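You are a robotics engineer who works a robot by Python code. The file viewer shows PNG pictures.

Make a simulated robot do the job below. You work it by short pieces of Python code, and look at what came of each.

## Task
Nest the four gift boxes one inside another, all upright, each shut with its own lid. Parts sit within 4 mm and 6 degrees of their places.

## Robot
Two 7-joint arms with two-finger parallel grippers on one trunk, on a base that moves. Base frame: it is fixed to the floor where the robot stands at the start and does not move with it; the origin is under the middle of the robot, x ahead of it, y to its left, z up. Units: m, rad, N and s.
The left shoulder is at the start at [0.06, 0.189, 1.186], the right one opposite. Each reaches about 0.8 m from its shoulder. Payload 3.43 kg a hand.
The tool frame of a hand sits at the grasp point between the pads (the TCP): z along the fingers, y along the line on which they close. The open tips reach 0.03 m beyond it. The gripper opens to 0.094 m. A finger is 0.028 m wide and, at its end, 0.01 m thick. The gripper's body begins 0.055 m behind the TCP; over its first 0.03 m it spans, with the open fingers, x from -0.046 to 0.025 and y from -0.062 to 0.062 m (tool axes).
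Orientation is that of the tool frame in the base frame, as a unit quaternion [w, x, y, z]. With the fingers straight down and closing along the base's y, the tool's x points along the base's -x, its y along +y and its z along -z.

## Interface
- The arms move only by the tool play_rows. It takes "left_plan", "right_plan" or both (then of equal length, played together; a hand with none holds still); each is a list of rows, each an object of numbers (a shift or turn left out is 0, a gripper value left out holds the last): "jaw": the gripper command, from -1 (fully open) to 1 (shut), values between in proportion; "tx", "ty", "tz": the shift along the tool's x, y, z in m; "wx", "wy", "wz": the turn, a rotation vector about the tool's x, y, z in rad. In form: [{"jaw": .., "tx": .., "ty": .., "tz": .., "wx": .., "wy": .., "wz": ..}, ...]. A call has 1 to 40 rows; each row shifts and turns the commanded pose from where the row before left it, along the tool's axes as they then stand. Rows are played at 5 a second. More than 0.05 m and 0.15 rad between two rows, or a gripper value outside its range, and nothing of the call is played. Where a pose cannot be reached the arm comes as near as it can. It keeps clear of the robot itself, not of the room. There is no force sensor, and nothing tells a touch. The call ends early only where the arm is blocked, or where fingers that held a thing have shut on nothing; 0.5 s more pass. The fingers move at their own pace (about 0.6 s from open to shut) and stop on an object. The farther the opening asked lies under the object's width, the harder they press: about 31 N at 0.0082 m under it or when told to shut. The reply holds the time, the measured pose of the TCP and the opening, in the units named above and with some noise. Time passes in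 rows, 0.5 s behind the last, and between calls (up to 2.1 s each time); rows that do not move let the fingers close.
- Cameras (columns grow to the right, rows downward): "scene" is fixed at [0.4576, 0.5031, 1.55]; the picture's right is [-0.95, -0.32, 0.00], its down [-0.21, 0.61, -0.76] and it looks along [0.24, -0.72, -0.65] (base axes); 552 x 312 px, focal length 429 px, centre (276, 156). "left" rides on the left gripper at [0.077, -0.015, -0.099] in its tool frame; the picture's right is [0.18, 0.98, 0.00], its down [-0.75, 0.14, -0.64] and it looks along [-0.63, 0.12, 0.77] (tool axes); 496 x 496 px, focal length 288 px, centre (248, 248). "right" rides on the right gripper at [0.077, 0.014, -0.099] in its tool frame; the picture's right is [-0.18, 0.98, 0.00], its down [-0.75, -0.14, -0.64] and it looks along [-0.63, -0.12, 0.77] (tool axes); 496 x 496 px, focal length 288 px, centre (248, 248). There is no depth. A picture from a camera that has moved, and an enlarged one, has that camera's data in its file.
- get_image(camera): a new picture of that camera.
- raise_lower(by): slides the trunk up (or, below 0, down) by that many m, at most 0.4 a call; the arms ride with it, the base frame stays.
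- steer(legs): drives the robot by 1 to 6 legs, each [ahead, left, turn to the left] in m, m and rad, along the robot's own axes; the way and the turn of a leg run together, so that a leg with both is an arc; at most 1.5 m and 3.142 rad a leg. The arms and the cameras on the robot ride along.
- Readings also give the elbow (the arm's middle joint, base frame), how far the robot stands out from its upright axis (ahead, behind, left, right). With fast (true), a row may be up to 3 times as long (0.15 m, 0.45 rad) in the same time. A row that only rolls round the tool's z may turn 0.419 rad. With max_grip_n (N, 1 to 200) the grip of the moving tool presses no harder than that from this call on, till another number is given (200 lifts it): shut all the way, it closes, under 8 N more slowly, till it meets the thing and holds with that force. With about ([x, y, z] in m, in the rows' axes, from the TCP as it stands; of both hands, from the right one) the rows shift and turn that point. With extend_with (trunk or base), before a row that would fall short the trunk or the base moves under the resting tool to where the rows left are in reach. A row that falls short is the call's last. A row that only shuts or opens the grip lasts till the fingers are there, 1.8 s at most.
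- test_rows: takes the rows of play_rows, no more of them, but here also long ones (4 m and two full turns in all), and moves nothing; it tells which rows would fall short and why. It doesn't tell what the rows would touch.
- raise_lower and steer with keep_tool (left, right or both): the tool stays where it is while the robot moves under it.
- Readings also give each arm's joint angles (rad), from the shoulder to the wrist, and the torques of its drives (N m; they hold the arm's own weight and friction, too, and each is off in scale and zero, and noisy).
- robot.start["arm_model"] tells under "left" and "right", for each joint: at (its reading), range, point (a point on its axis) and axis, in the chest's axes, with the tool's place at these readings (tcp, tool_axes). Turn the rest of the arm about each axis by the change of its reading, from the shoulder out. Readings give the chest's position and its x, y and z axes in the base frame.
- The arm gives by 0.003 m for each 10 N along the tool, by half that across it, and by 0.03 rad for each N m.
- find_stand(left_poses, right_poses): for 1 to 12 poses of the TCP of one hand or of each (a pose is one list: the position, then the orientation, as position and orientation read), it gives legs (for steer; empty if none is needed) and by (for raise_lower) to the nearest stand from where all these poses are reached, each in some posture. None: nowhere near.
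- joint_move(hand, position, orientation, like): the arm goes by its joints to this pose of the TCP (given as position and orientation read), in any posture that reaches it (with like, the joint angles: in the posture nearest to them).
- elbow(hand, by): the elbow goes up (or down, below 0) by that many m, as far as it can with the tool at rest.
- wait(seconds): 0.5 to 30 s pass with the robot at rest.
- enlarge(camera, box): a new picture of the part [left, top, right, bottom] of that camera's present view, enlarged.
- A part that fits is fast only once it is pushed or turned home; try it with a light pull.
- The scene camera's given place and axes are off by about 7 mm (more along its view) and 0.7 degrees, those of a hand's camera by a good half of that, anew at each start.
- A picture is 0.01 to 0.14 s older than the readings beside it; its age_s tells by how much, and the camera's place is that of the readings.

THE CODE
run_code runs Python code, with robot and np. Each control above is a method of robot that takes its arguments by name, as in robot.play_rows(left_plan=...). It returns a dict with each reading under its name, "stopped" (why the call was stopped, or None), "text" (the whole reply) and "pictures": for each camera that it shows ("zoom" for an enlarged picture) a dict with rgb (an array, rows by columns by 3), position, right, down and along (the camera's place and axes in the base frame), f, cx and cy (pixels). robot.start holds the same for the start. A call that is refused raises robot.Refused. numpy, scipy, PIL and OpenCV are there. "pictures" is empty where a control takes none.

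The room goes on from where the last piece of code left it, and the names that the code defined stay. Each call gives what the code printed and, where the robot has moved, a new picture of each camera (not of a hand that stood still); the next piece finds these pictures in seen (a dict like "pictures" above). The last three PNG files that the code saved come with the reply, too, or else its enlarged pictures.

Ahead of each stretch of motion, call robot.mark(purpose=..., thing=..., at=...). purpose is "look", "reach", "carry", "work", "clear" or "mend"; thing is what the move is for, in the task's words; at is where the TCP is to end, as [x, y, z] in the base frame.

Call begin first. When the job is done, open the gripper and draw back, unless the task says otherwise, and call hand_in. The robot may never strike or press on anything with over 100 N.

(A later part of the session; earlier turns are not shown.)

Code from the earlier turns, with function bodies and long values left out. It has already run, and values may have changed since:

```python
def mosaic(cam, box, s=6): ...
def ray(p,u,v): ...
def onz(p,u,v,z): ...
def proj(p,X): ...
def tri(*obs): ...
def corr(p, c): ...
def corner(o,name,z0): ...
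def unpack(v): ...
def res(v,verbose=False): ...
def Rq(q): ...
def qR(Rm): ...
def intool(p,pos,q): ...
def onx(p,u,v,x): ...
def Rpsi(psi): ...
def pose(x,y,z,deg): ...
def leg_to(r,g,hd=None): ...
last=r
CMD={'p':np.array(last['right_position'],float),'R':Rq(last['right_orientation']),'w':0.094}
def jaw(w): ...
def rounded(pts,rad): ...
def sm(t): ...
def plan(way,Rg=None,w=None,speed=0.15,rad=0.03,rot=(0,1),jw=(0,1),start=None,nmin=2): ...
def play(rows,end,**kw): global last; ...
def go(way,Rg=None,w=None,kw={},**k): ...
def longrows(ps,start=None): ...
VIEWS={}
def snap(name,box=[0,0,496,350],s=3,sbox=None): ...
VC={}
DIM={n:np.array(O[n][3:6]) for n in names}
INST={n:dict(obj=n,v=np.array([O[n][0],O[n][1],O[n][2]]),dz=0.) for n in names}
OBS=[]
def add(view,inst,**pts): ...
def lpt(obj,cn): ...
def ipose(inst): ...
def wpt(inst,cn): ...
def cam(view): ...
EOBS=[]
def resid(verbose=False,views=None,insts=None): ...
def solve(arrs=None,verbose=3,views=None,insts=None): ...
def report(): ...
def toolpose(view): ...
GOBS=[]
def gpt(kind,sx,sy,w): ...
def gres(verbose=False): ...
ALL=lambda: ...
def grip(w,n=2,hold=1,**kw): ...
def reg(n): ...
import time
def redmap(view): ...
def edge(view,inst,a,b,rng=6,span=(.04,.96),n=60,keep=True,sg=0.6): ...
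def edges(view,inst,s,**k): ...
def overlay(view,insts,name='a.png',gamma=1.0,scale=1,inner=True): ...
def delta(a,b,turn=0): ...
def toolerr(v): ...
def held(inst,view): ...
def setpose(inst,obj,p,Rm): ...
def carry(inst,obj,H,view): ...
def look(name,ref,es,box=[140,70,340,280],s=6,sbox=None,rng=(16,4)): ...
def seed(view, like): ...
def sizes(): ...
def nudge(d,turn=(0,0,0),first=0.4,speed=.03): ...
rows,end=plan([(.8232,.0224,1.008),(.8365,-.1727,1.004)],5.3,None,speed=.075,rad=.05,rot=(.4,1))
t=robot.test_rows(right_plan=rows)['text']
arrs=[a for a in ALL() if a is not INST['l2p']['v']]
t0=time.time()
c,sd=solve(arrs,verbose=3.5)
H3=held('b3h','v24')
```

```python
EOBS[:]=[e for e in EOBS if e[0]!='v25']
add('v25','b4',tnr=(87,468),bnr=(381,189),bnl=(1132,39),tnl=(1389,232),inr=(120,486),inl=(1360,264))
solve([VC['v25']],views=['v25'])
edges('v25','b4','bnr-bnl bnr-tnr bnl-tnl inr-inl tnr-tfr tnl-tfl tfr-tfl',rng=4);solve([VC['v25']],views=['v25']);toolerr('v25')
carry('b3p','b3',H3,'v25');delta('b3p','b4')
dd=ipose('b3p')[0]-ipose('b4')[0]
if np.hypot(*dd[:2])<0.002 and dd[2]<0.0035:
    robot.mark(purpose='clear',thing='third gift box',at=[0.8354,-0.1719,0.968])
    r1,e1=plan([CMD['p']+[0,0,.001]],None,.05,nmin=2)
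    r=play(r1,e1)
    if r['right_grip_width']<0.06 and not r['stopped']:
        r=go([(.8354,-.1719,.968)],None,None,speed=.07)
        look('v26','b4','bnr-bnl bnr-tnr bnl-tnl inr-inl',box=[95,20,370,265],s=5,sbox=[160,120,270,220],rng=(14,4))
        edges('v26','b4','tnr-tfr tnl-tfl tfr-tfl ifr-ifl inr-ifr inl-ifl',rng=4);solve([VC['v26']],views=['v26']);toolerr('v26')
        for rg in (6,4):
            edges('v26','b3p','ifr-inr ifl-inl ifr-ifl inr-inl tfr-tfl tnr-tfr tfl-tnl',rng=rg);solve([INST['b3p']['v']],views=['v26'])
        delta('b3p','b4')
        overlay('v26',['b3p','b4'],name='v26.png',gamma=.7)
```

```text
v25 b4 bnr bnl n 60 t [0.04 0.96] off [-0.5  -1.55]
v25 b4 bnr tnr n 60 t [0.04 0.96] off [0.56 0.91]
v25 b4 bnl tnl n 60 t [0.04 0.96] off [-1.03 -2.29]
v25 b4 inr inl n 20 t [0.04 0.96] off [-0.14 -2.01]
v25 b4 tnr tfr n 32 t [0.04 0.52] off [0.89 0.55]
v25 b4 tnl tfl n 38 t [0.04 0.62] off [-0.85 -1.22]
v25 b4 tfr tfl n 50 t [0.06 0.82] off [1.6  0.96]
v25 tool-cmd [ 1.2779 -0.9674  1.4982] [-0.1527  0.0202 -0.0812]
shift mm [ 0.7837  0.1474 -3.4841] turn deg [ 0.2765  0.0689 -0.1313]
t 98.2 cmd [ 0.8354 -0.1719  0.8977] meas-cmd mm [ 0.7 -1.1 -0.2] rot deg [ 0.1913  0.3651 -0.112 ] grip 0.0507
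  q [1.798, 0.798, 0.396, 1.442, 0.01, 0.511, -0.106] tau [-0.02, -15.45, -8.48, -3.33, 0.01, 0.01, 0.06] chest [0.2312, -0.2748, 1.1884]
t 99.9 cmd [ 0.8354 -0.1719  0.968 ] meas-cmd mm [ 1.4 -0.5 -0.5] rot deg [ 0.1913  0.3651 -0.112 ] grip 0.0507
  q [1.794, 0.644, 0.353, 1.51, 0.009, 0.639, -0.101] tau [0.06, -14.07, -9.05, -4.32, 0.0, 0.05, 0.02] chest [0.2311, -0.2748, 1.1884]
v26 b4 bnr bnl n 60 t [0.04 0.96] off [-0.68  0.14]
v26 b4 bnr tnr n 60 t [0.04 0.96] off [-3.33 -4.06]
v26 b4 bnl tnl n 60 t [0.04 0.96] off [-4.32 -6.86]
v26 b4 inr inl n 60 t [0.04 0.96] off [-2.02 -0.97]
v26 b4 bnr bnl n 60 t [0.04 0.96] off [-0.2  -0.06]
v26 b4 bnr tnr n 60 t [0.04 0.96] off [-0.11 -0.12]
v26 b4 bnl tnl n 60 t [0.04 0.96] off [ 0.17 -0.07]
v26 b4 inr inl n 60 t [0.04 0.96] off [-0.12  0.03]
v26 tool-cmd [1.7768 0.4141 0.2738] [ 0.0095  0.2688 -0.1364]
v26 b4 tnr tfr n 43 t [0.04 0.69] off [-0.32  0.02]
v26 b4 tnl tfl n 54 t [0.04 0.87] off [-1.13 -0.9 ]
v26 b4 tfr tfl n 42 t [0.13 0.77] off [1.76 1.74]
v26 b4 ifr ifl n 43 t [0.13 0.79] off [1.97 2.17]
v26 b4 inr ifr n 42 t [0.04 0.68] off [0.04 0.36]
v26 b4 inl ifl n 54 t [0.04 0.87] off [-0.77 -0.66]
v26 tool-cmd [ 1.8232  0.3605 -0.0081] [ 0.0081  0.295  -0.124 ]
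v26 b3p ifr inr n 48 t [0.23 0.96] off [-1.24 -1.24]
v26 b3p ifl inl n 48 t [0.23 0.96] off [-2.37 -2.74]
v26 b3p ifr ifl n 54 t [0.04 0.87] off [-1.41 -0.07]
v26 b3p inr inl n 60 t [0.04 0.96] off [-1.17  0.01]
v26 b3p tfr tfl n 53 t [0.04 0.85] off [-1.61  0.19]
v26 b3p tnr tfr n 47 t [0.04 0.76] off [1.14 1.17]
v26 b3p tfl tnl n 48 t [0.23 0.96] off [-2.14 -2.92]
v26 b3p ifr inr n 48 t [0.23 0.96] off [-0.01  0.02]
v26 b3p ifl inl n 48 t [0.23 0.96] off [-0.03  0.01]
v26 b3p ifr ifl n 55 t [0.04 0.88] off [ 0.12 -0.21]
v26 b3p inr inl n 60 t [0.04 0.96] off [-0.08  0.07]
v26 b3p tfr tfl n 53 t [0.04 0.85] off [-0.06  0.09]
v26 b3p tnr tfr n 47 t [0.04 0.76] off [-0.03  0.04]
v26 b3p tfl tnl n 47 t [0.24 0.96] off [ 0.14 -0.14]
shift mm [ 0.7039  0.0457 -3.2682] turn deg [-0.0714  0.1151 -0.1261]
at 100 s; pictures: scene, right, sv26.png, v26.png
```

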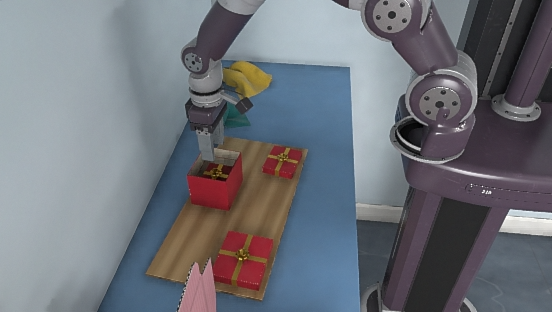

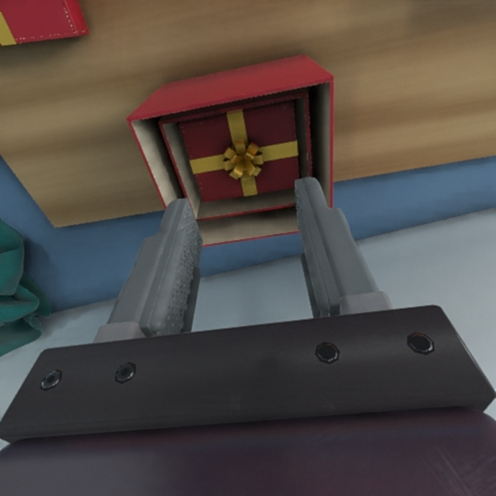

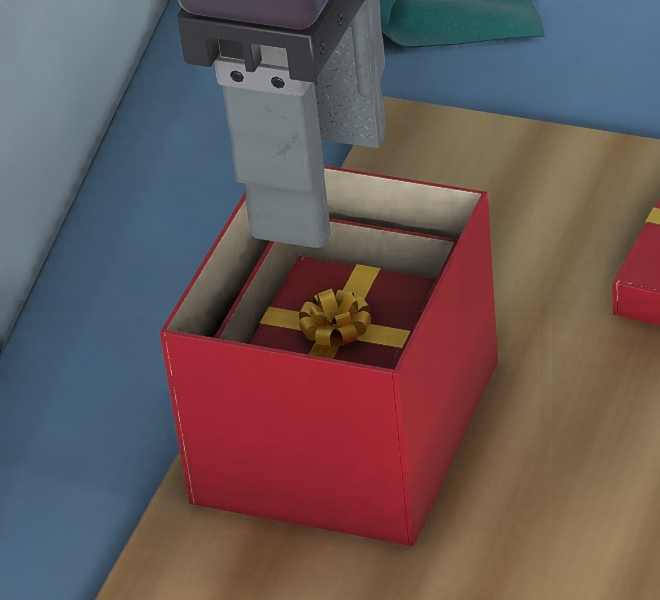

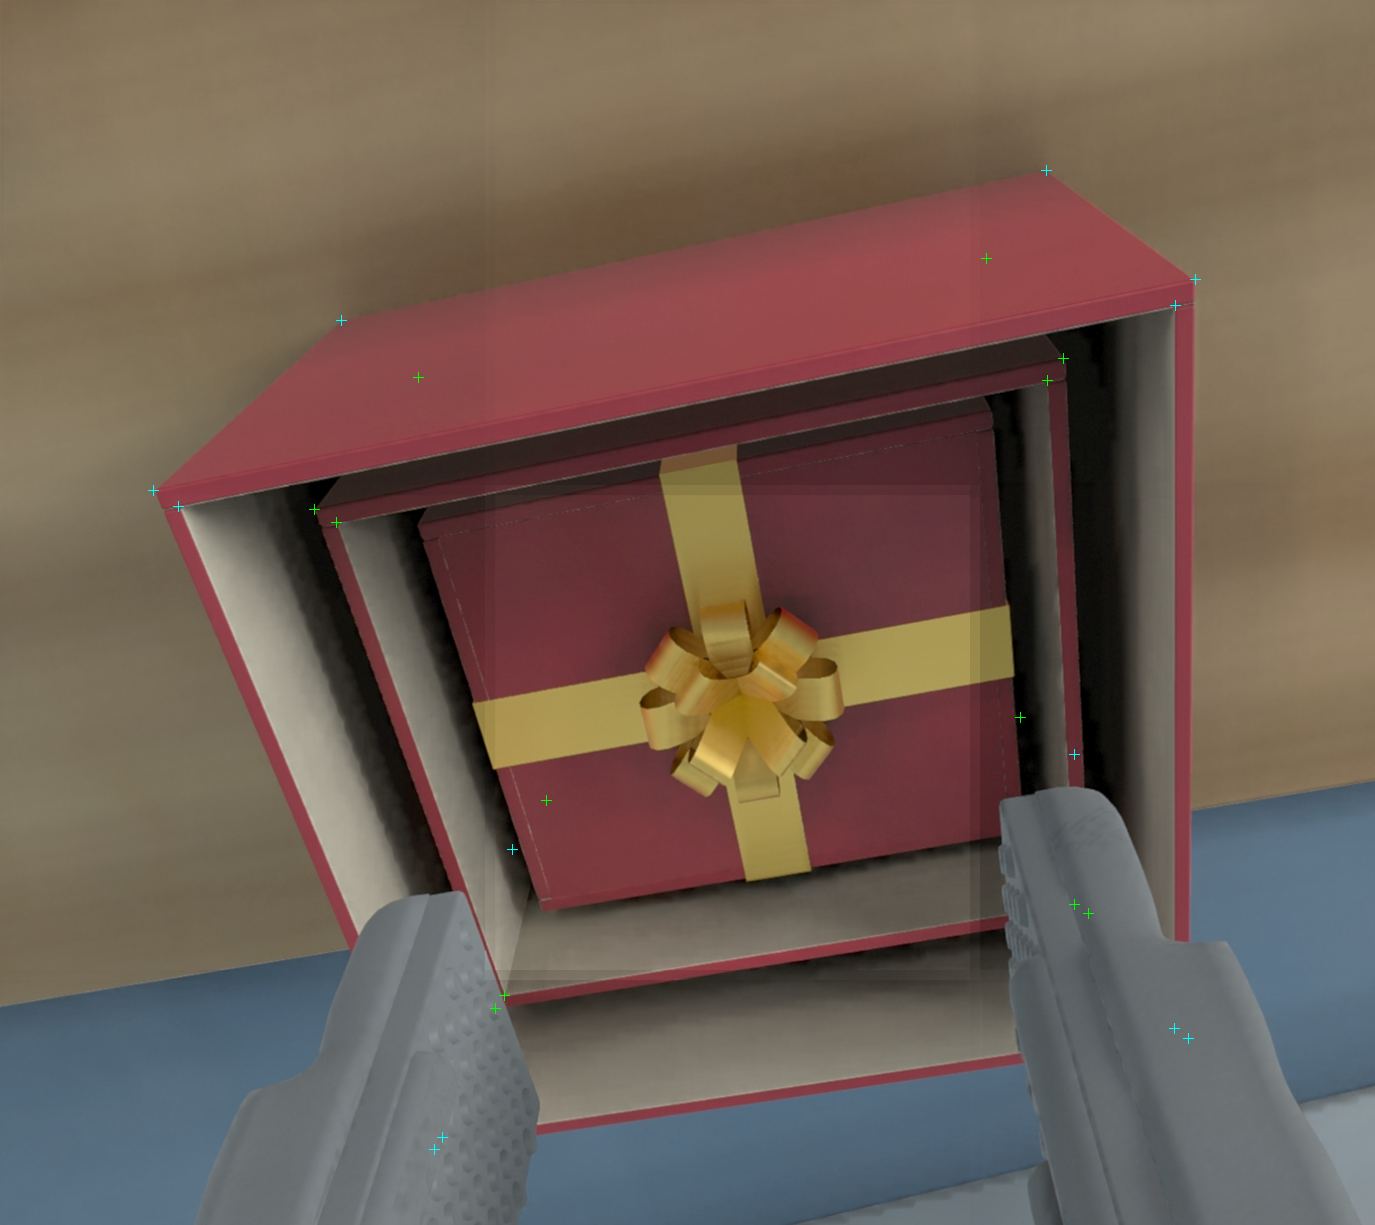

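```python
pb,Rb=ipose('b3p');setpose('l2q','l2',pb+[.001,0,.0367],Rb)
add('v26','l2q',tfr=(542,912),tnr=(417,525))
solve([INST['l2q']['v'][:3]],views=['v26'])
edges('v26','l2q','tfr-tfl tnr-tfr tfl-tnl',rng=5);solve([INST['l2q']['v']],views=['v26'])
delta('l2q','b3p')
tl=np.degrees(np.linalg.norm(INST['l2q']['v'][4:]));hh=INST['l2q']['v'][3]-pb[2]
if tl<2 and hh<0.0385:
    robot.mark(purpose='reach',thing='lid of the third box',at=[0.7208,-0.3234,0.8603])
    r=go([(.745,-.292,.962),(.7203,-.3228,.925),(.7203,-.3228,.89)],0.4,0.04,speed=.11,rad=[.05,.02])
    look('v27','l3','bnr-bnl tnr-tfr tnl-tfl tfr-tfl',box=[110,40,360,280],s=4,rng=(14,4))
    overlay('v27',['l3'],name='v27.png')
```

```text
v26 l2q tfr tfl n 51 t [0.04 0.96] off [0.52 0.68]
v26 l2q tnr tfr n 49 t [0.04 0.96] off [-1.12 -0.92]
v26 l2q tfl tnl n 45 t [0.09 0.96] off [1.49 1.88]
shift mm [ -0.9074  -0.1558 -37.0025] turn deg [-0.0432  0.0499 -0.04  ]
t 102.4 cmd [ 0.7203 -0.3228  0.89  ] meas-cmd mm [ 1.  -2.8 -0.4] rot deg [-0.0004  0.1146 -0.0562] grip 0.0394
  q [2.234, 0.649, 0.49, 1.759, -0.005, 0.244, -0.438] tau [-0.04, -12.73, -7.33, -2.51, -0.05, -0.08, 0.09] chest [0.2307, -0.2771, 1.1891]
v27 l3 bnr bnl n 54 t [0.04 0.96] off [-5.87 -4.84]
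v27 l3 tnr tfr n 34 t [0.04 0.68] off [-2.66 -1.62]
v27 l3 tnl tfl n 47 t [0.04 0.9 ] off [-4.44 -2.64]
v27 l3 tfr tfl n 26 t [0.18 0.68] off [-3.46 -3.19]
v27 l3 bnr bnl n 53 t [0.04 0.96] off [0.02 0.29]
v27 l3 tnr tfr n 35 t [0.04 0.69] off [0.03 0.47]
v27 l3 tnl tfl n 50 t [0.04 0.93] off [-0.29 -0.14]
v27 l3 tfr tfl n 27 t [0.18 0.68] off [-0.26 -0.29]
v27 tool-cmd [ 1.5036 -1.3094 -0.5875] [-0.0341  0.0066 -0.0408]
at 102 s; pictures: scene, right, v27.png
```

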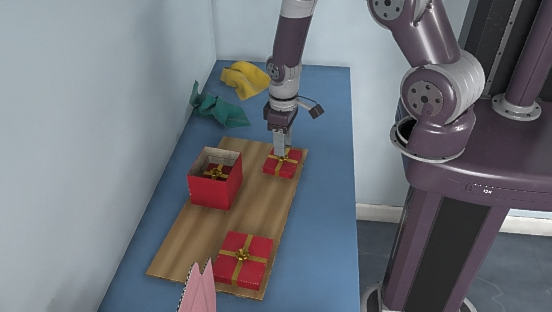

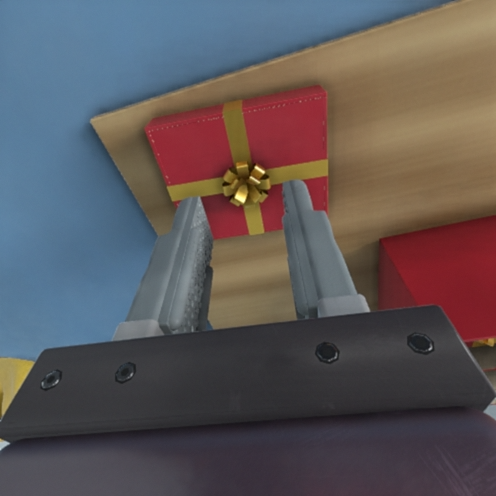

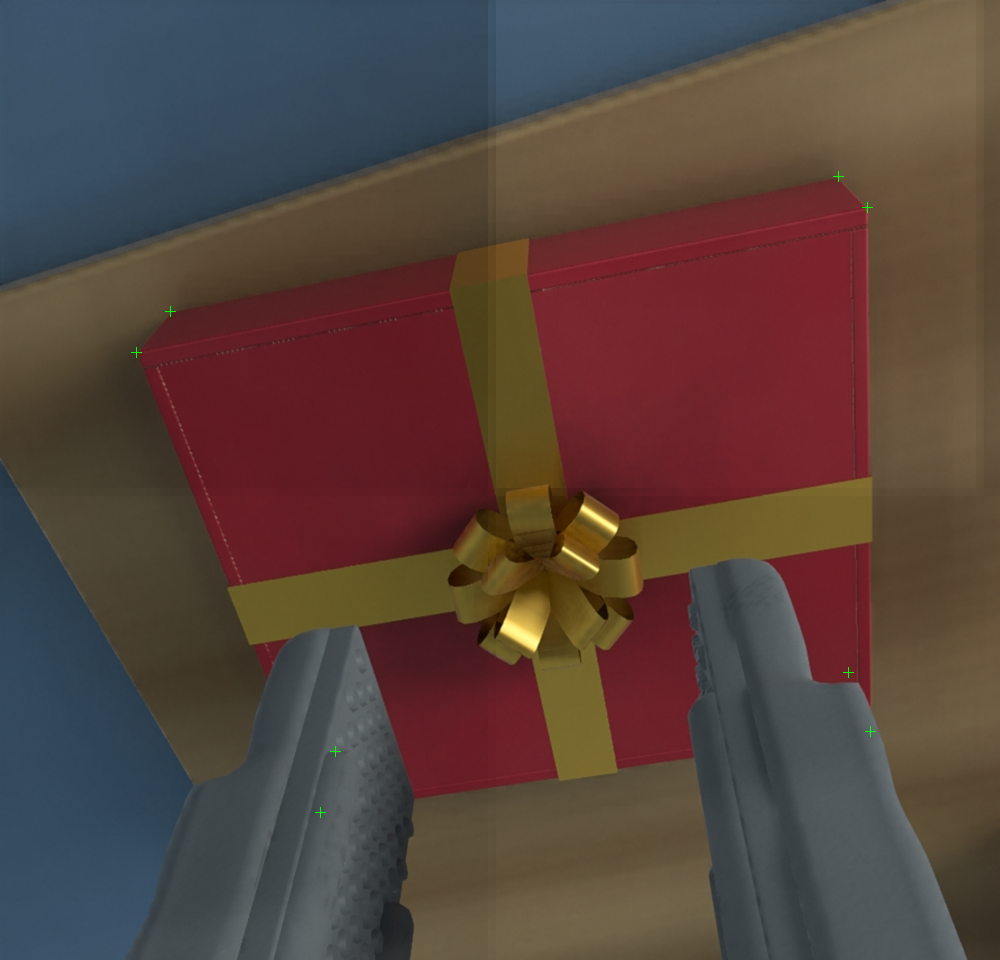

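```python
robot.mark(purpose='reach',thing='lid of the third box',at=[0.7193,-0.3221,0.8605])
r=go([(.7193,-.3221,.88),(.7193,-.3221,.8605)],0.4,None,speed=.04,rad=.005)
r=grip(0.0,n=1,hold=0,max_grip_n=16)
if 0.02<r['right_grip_width']<0.028:
    robot.mark(purpose='carry',thing='lid of the third box',at=[0.8369,-0.173,0.917])
    r=go([(.7193,-.3221,.978),(.8353,-.1728,.978),(.8353,-.1728,.965)],5.4,None,speed=.1,rad=[.05,.013],rot=(.3,.9))
    look('v28','b4','bnr-bnl bnr-tnr bnl-tnl inr-inl',box=[100,35,380,295],s=5,sbox=[160,110,270,220],rng=(14,4))
    print(r['right_grip_width'])
```

```text
t 103.5 cmd [ 0.7193 -0.3221  0.8605] meas-cmd mm [ 1.2 -2.  -0.7] rot deg [-0.0004  0.1146 -0.0562] grip 0.0394
  q [2.232, 0.728, 0.515, 1.709, -0.005, 0.19, -0.435] tau [-0.18, -12.85, -7.44, -2.29, -0.08, 0.09, 0.03] chest [0.2307, -0.2772, 1.1891]
t 104.8 cmd [ 0.7193 -0.3221  0.8605] meas-cmd mm [ 1.  -2.5 -0.6] rot deg [ 0.2292  0.0008 -0.1708] grip 0.0241
  q [2.238, 0.728, 0.515, 1.709, 0.017, 0.188, -0.463] tau [0.3, -12.96, -7.21, -1.94, -0.1, 0.11, 0.07] chest [0.2306, -0.2771, 1.1891]
t 108.3 cmd [ 0.8353 -0.1728  0.965 ] meas-cmd mm [ 0.9 -1.8  0. ] rot deg [ 0.2343 -0.1037 -0.2417] grip 0.0241
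  q [1.799, 0.67, 0.312, 1.541, 0.005, 0.616, -0.096] tau [-0.2, -14.53, -8.95, -4.09, -0.04, -0.07, 0.05] chest [0.231, -0.2766, 1.1891]
v28 b4 bnr bnl n 60 t [0.04 0.96] off [-2.11 -2.69]
v28 b4 bnr tnr n 60 t [0.04 0.96] off [1.94 3.8 ]
v28 b4 bnl tnl n 60 t [0.04 0.96] off [-1.06 -2.79]
v28 b4 inr inl n 60 t [0.04 0.96] off [-4.27 -5.11]
v28 b4 bnr bnl n 60 t [0.04 0.96] off [ 0.05 -0.07]
v28 b4 bnr tnr n 60 t [0.04 0.96] off [-0.17  0.05]
v28 b4 bnl tnl n 60 t [0.04 0.96] off [ 0.1  -0.04]
v28 b4 inr inl n 60 t [0.04 0.96] off [-0.02 -0.05]
v28 tool-cmd [ 1.8346 -1.2976  0.7091] [ 0.1706 -0.0328 -0.3428]
0.0241
at 108 s; pictures: scene, right, v28.png, sv28.png
```

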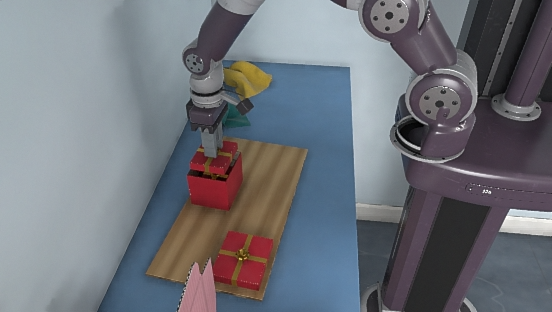

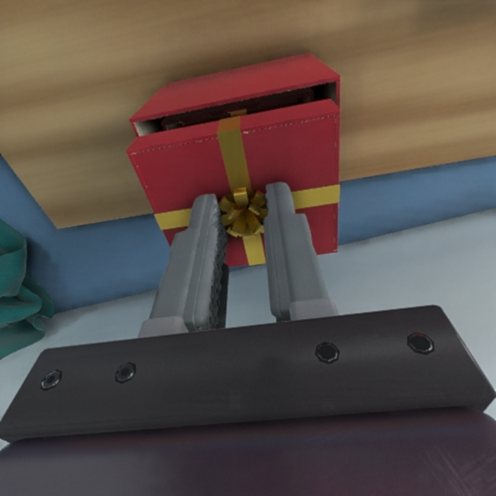

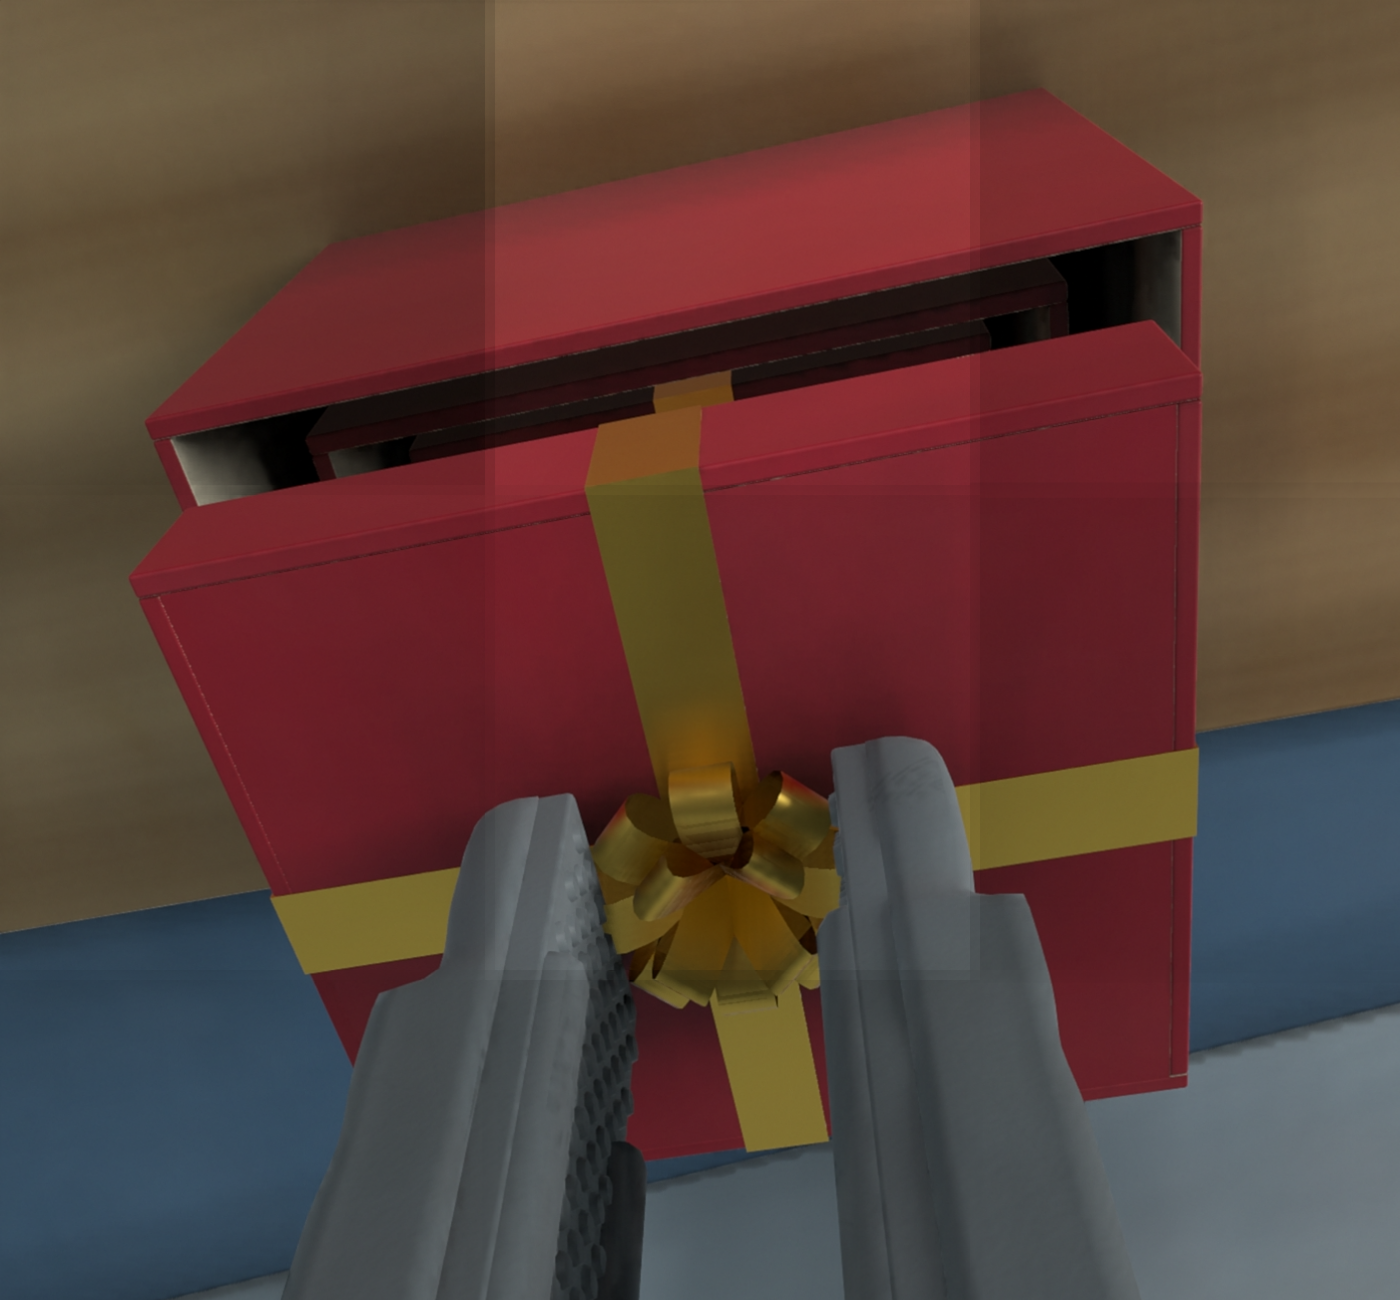

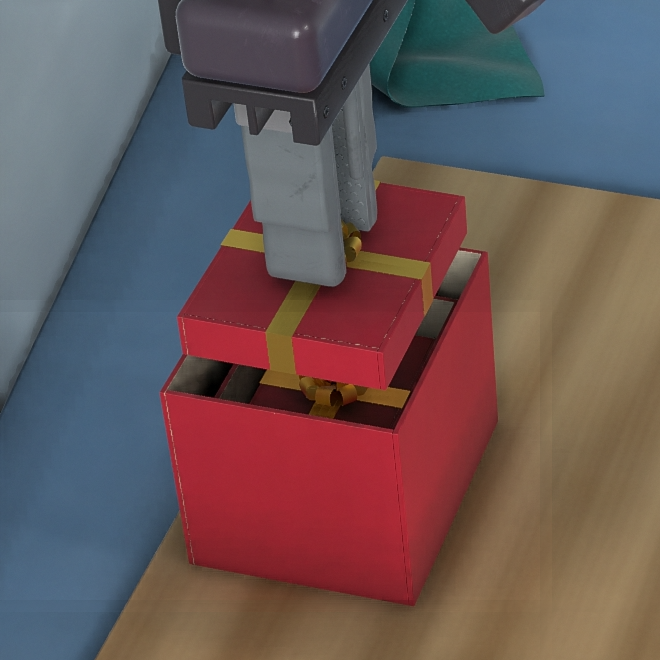

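```python
INST['l3h']=dict(obj='l3',v=np.array([.837,-.174,np.radians(5),.9155,0,0]))
add('v28','l3h',tnr=(128,577),bnr=(188,508),bnl=(1153,319),tnl=(1202,370),tfl=(1187,1087))
add('v28','b4',tnr=(145,422),tnl=(1202,200),inr=(169,437),inl=(1182,229));add('v28','b3p',inr=(327,453),inl=(1050,305))
add('sv28','l3h',tfl=(177,317),bfl=(183,355),bnl=(388,388),tnr=(465,196),bnr=(467,231))
solve([INST['l3h']['v'],VC['v28']],views=['v28','sv28'])
edges('v28','l3h','bnr-bnl tnr-tfr tfr-tfl tnl-tfl bnr-tnr',rng=5)
edges('v28','b4','tnr-tfr inr-ifr inl-ifl tnl-tfl',rng=4,span=(.025,.08))
edges('sv28','l3h','bfl-bnl tfl-tfr tnr-tfr',rng=3)
c,sd=solve([INST['l3h']['v'],VC['v28'],INST['b3p']['v'],VC['v26'],DIM['l3'],DIM['b4'],VC['v27'],VC['v25'],VC['v24'],INST['b4']['v'],INST['l3']['v']],verbose=3);print(c,sd[:6]);delta('l3h','b3p');toolerr('v28')
H=held('l3h','v28');print(H,INST['l3h']['v'],INST['b3p']['v'],DIM['l3'],DIM['b4']);resid(1.5,['v28','sv28']);
```

```text
v28 l3h bnr bnl n 22 t [0.04 0.96] off [0.04 0.59]
v28 l3h tnr tfr n 41 t [0.04 0.79] off [0.38 1.61]
v28 l3h tfr tfl n 17 t [0.31 0.96] off [0.63 0.54]
v28 l3h tnl tfl n 50 t [0.06 0.96] off [-0.63 -0.03]
v28 l3h bnr tnr n 60 t [0.04 0.96] off [0.08 0.21]
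v28 b4 tnr tfr n 60 t [0.02 0.08] off [-0.4   0.14]
v28 b4 inr ifr n 60 t [0.02 0.08] off [0.33 0.28]
v28 b4 inl ifl n 60 t [0.02 0.08] off [-0.28  0.08]
v28 b4 tnl tfl n 56 t [0.02 0.08] off [-0.19 -0.39]
sv28 l3h bfl bnl n 52 t [0.04 0.96] off [0.96 0.95]
sv28 l3h tfl tfr n 43 t [0.04 0.77] off [ 0.06 -0.25]
sv28 l3h tnr tfr n 27 t [0.04 0.45] off [-0.57 -0.56]
S0 b4 tnl [2.525  1.7401]
S0 l2 tnl [-2.6116  2.7738]
R0 l4 tnr [1.4661 2.9445]
v1 b1 bfr [-2.9405  1.6911]
sv6 b1h tnr [-3.8653  0.3892]
v8 b4 ifr [0.7565 3.0286]
v9 l1 tfl [3.0983 0.5049]
v11 b2 inl [2.4242 2.379 ]
v25 b4 bnl [-1.6973 -2.7327]
sv28 l3h bnl [-1.9701  2.5302]
260.83795947503876 [0.0001 0.0001 0.0009 0.0002 0.0021 0.0018]
shift mm [   0.1101    0.9378 -102.0714] turn deg [-0.001   0.207   0.3211]
v28 tool-cmd [ 1.8424 -1.2832  0.4551] [ 0.1568 -0.0249 -0.3265]
(array([0.0004, 0.0001, 0.0503]), array([[-1.    , -0.0011,  0.0045],
       [-0.001 ,  1.    ,  0.0019],
       [-0.0044,  0.0019, -1.    ]])) [ 0.8367 -0.1739  0.0875  0.9152  0.0012 -0.005 ] [ 0.8368 -0.173   0.0931  0.8131  0.0012 -0.0014] [0.0798 0.0957 0.0184] [0.0937 0.1097 0.092 ]
sv28 l3h bnl [-1.9701  2.5302]
sv28 l3h bnr [0.3096 2.0367]
at 108 s; pictures: none, as the robot has not moved
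```

```python
r=nudge((.1,.8,-28),(0,.1,.2))
def look2(name,prev,ref,es1,es2,box,s,sbox,dzmin=-1):
    snap(name,box=box,s=s,sbox=sbox);reg(name)
    p,Rt=toolpose(prev);d=CMD['p']-VIEWS[prev]['cmd']['p'];d[2]=max(d[2],dzmin)
    seed(name,(p+d,toolpose(name)[1]))
    for rg,es in ((16,es1),(5,es1),(4,es1+' '+es2)):
        edges(name,ref,es,rng=rg);solve([VC[name]],views=[name])
    toolerr(name)
look2('v29','v28','b4','bnr-bnl bnr-tnr bnl-tnl inr-inl','tnr-tfr tnl-tfl tfr-tfl',[85,45,385,310],5,[160,110,270,220])
carry('l3i','l3',H,'v29');delta('l3i','b3p')
overlay('v29',['l3i','b3p','b4'],name='v29.png',gamma=.7)
```

```text
t 109.6 cmd [ 0.8354 -0.172   0.937 ] meas-cmd mm [ 2.4 -2.7  1.8] rot deg [0.2179 0.1401 0.0159] grip 0.0241
  q [1.798, 0.726, 0.335, 1.517, 0.005, 0.565, -0.105] tau [0.41, -15.29, -8.96, -3.59, -0.01, -0.06, -0.02] chest [0.2313, -0.276, 1.1877]
v29 b4 bnr bnl n 60 t [0.04 0.96] off [0.1  0.06]
v29 b4 bnr tnr n 60 t [0.04 0.96] off [-1.25 -1.94]
v29 b4 bnl tnl n 60 t [0.04 0.96] off [1.23 0.75]
v29 b4 inr inl n 60 t [0.04 0.96] off [-1.02 -1.19]
v29 b4 bnr bnl n 60 t [0.04 0.96] off [-0.07 -0.18]
v29 b4 bnr tnr n 60 t [0.04 0.96] off [-0.13 -0.03]
v29 b4 bnl tnl n 60 t [0.04 0.96] off [ 0.19 -0.07]
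v29 b4 inr inl n 60 t [0.04 0.96] off [ 0. -0.]
v29 b4 bnr bnl n 60 t [0.04 0.96] off [-0.09 -0.16]
v29 b4 bnr tnr n 60 t [0.04 0.96] off [-0.12 -0.02]
v29 b4 bnl tnl n 60 t [0.04 0.96] off [ 0.19 -0.04]
v29 b4 inr inl n 60 t [0.04 0.96] off [-0.05  0.06]
v29 b4 tnr tfr n 54 t [0.04 0.87] off [0.22 0.46]
v29 b4 tnl tfl n 60 t [0.04 0.96] off [-0.52 -0.65]
v29 b4 tfr tfl n 23 t [0.32 0.96] off [0.79 0.87]
v29 tool-cmd [ 1.7481 -1.4107  1.1763] [ 0.1374 -0.0335 -0.0079]
shift mm [  0.1823   0.2887 -74.7926] turn deg [ 0.0175  0.1166 -0.1978]
at 110 s; pictures: scene, right, sv29.png, v29.png
```

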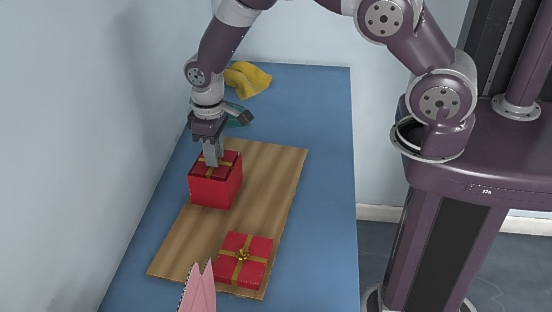

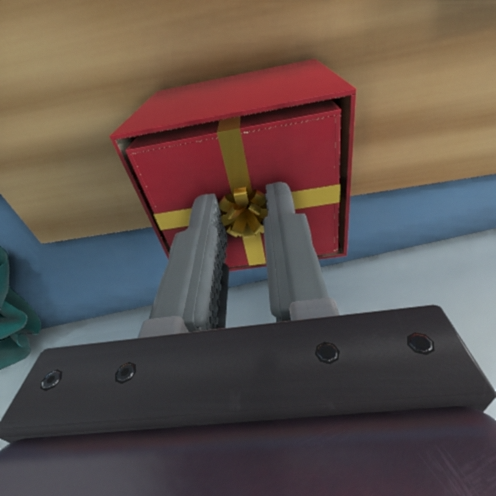

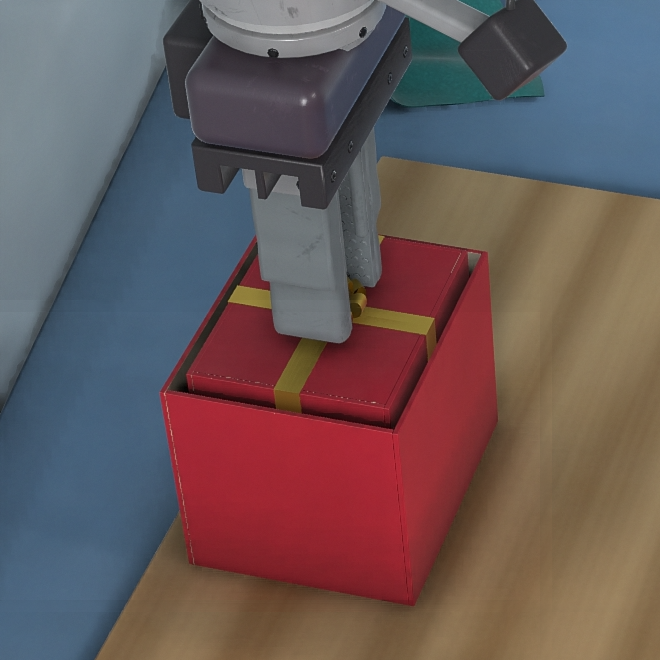

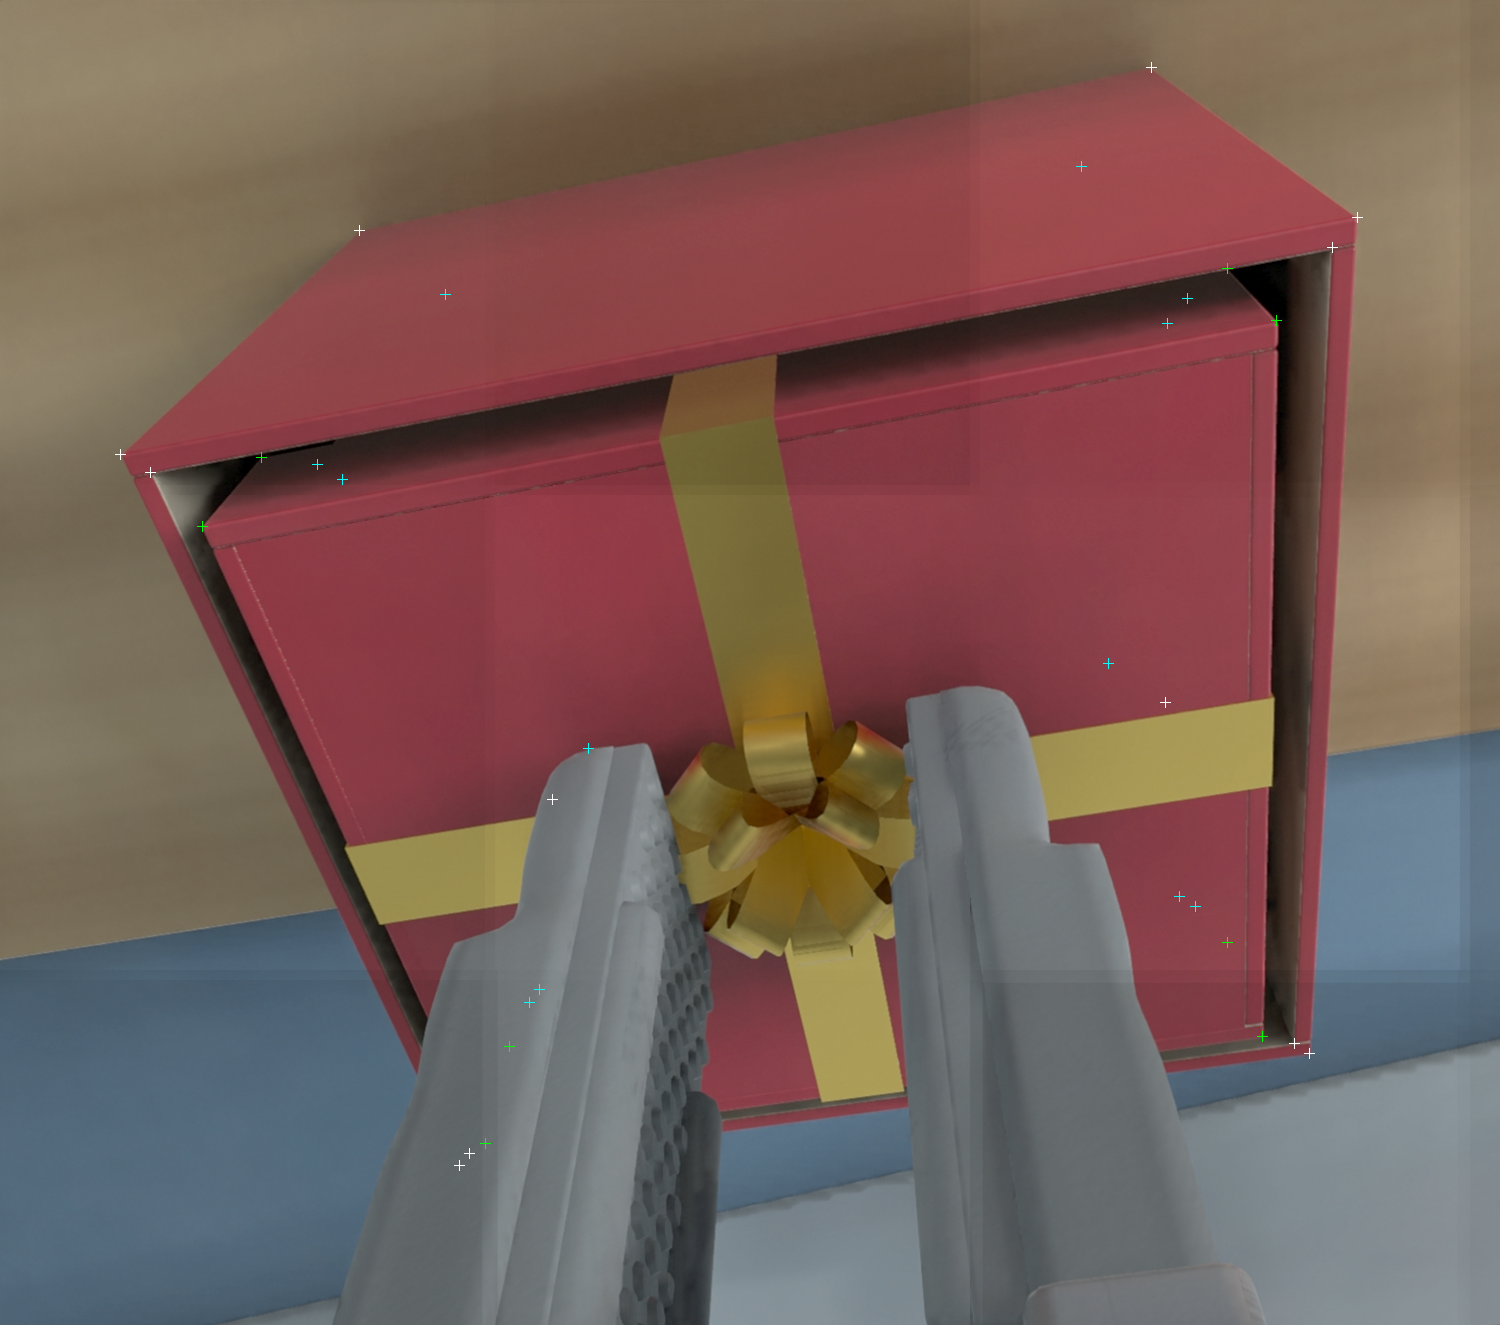

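```python
robot.mark(purpose='work',thing='lid of the third box',at=[0.8355,-0.1718,0.9128])
t0_=np.array(last['right_joint torques'])
r=nudge((.1,.2,-8.7),first=.3,speed=.012)
dt=np.array(r['right_joint torques'])-t0_;print(dt)
if dt[1]+dt[2]+dt[3]<2.0:
    r=nudge((0,0,-15.8),speed=.015)
look2('v30','v29','b4','bnr-bnl bnr-tnr bnl-tnl inr-inl','tnr-tfr tnl-tfl tfr-tfl',[70,50,390,325],4,[160,110,270,220],dzmin=-.021)
carry('l3i','l3',H,'v30');delta('l3i','b3p');delta('l3i','b4')
print('home would be',-(DIM['b3'][2]+.002-DIM['l3'][2])*1000)
overlay('v30',['l3i','b3p','b4'],name='v30.png',gamma=.7)
```

```text
t 111.0 cmd [ 0.8355 -0.1718  0.9283] meas-cmd mm [-0.1 -1.9  0.8] rot deg [0.2179 0.1401 0.0159] grip 0.0241
  q [1.796, 0.744, 0.34, 1.508, 0.005, 0.55, -0.101] tau [-0.09, -14.97, -8.85, -3.69, -0.02, -0.01, 0.04] chest [0.2312, -0.276, 1.1877]
[-0.5   0.32  0.11 -0.1  -0.01  0.05  0.06]
t 112.6 cmd [ 0.8355 -0.1718  0.9125] meas-cmd mm [ 1.6 -1.5  4.8] rot deg [0.1034 0.1345 0.016 ] grip 0.0241
  q [1.796, 0.778, 0.349, 1.487, 0.003, 0.529, -0.099] tau [-0.79, -10.38, -6.44, -2.72, 0.12, -0.36, 0.07] chest [0.2309, -0.2751, 1.1883]
v30 b4 bnr bnl n 60 t [0.04 0.96] off [1.1  1.12]
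v30 b4 bnr tnr n 60 t [0.04 0.96] off [0.72 0.43]
v30 b4 bnl tnl n 60 t [0.04 0.96] off [3.91 6.32]
v30 b4 inr inl n 55 t [0.04 0.96] off [2.25 2.42]
v30 b4 bnr bnl n 60 t [0.04 0.96] off [-0.09 -0.07]
v30 b4 bnr tnr n 60 t [0.04 0.96] off [ 0.01 -0.1 ]
v30 b4 bnl tnl n 60 t [0.04 0.96] off [ 0.07 -0.03]
v30 b4 inr inl n 54 t [0.04 0.96] off [-0.12 -0.11]
v30 b4 bnr bnl n 60 t [0.04 0.96] off [-0.1  -0.04]
v30 b4 bnr tnr n 60 t [0.04 0.96] off [-0.01 -0.09]
v30 b4 bnl tnl n 60 t [0.04 0.96] off [0.05 0.2 ]
v30 b4 inr inl n 53 t [0.04 0.96] off [-0.04 -0.04]
v30 b4 tnr tfr n 54 t [0.04 0.87] off [0.34 0.45]
v30 b4 tnl tfl n 60 t [0.04 0.96] off [-0.65 -0.43]
v30 b4 tfr tfl n 23 t [0.32 0.96] off [1.05 0.51]
v30 tool-cmd [ 1.5247 -0.9544  4.5   ] [ 0.0827 -0.0731 -0.0145]
shift mm [  0.271   -0.3196 -53.6159] turn deg [ 0.0723  0.1561 -0.1912]
shift mm [  1.0412  -0.2672 -56.9059] turn deg [ 0.0026  0.2364 -0.3122]
home would be -53.48930230983343
at 113 s; pictures: scene, right, sv30.png, v30.png
```

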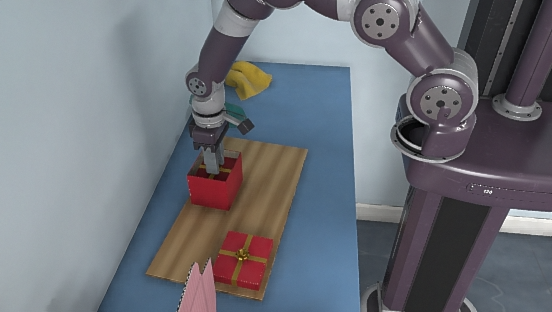

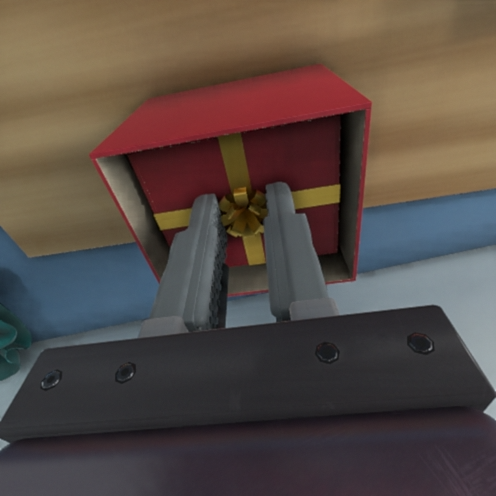

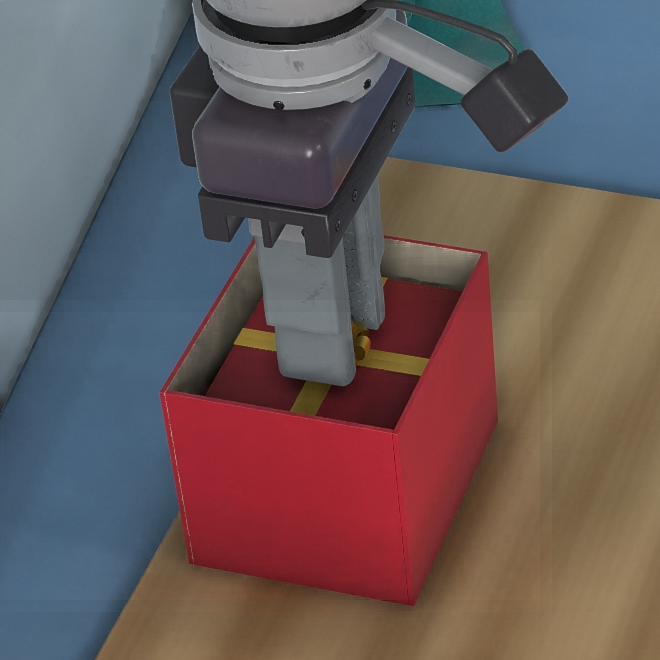

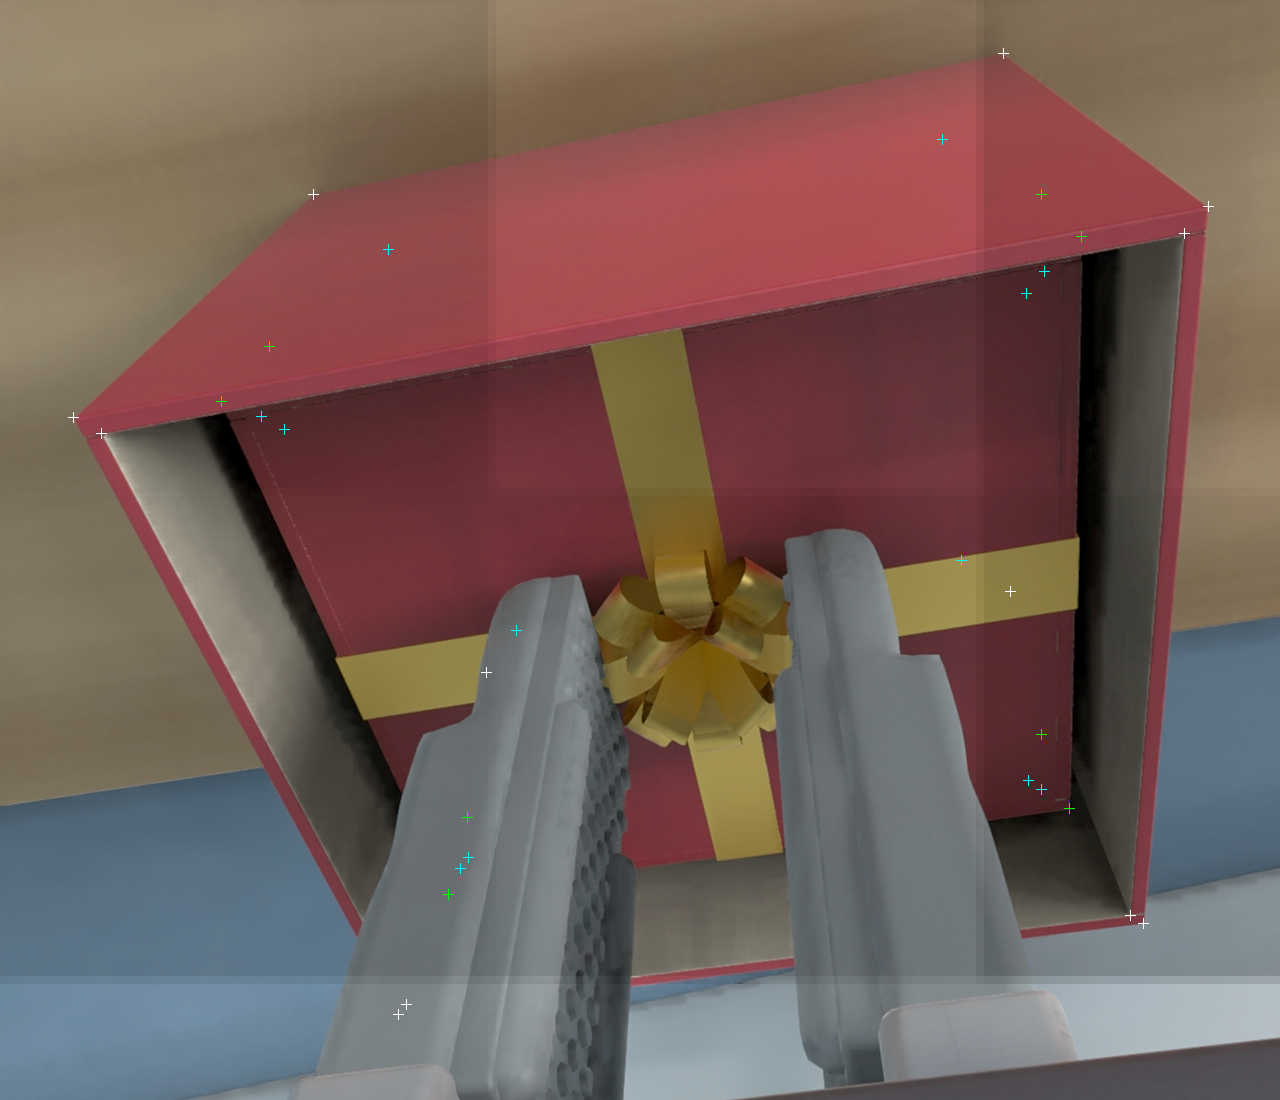

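```python
INST['l3p']=INST.pop('l3i')
robot.mark(purpose='clear',thing='lid of the third box',at=[0.8355,-0.1718,0.96])
r1,e1=plan([(.8355,-.1718,.9165)],None,None,nmin=2)
r2,e2=plan([(.8355,-.1718,.9168)],None,.04,nmin=1,start=e1)
r=play(r1+r2,e2)
if r['right_grip_width']>0.035 and not r['stopped']:
    robot.mark(purpose='reach',thing='lid of the largest box',at=[0.699,0.0001,0.8617])
    r=go([(.8355,-.1718,.962),(.73,-.04,.958),(.698,.001,.925),(.698,.001,.891)],5.5,None,speed=.11,rad=[.025,.05,.02])
    look('v31','l4','bnr-bnl tnr-tfr tnl-tfl tfr-tfl',box=[100,40,370,280],s=4,rng=(14,4),sbox=[170,130,262,220])
    overlay('v31',['l4'],name='v31.png');overlay('sv31',['l3p','b4'],name='sv31.png',scale=1.5)
```

```text
t 113.5 cmd [ 0.8355 -0.1718  0.9168] meas-cmd mm [ 1.5 -1.5  0.9] rot deg [0.1034 0.1345 0.016 ] grip 0.0399
  q [1.794, 0.771, 0.351, 1.492, 0.003, 0.527, -0.098] tau [0.17, -15.33, -8.68, -3.41, 0.06, -0.03, -0.01] chest [0.2329, -0.2751, 1.1885]
t 117.2 cmd [0.698 0.001 0.891] meas-cmd mm [ 2.5 -0.6  1. ] rot deg [0.1034 0.2344 0.1161] grip 0.0399
  q [1.271, 0.611, 0.536, 1.763, 0.009, 0.234, 0.419] tau [0.21, -12.85, -7.43, -2.18, 0.03, -0.03, 0.04] chest [0.231, -0.2749, 1.187]
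v31 l4 bnr bnl n 54 t [0.04 0.96] off [5.83 9.94]
v31 l4 tnr tfr n 44 t [0.04 0.82] off [8.58 8.22]
v31 l4 tnl tfl n 53 t [0.04 0.96] off [3.3  4.52]
v31 l4 tfr tfl n 24 t [0.21 0.96] off [7.68 9.53]
v31 l4 bnr bnl n 55 t [0.04 0.96] off [-0.34 -0.11]
v31 l4 tnr tfr n 46 t [0.04 0.84] off [ 0.02 -0.31]
v31 l4 tnl tfl n 54 t [0.04 0.96] off [0.01 0.5 ]
v31 l4 tfr tfl n 25 t [0.21 0.96] off [0.45 0.45]
v31 tool-cmd [ 2.9526  0.0564 -0.3676] [0.0516 0.1942 0.1556]
at 117 s; pictures: scene, right, v31.png, sv31.png
```

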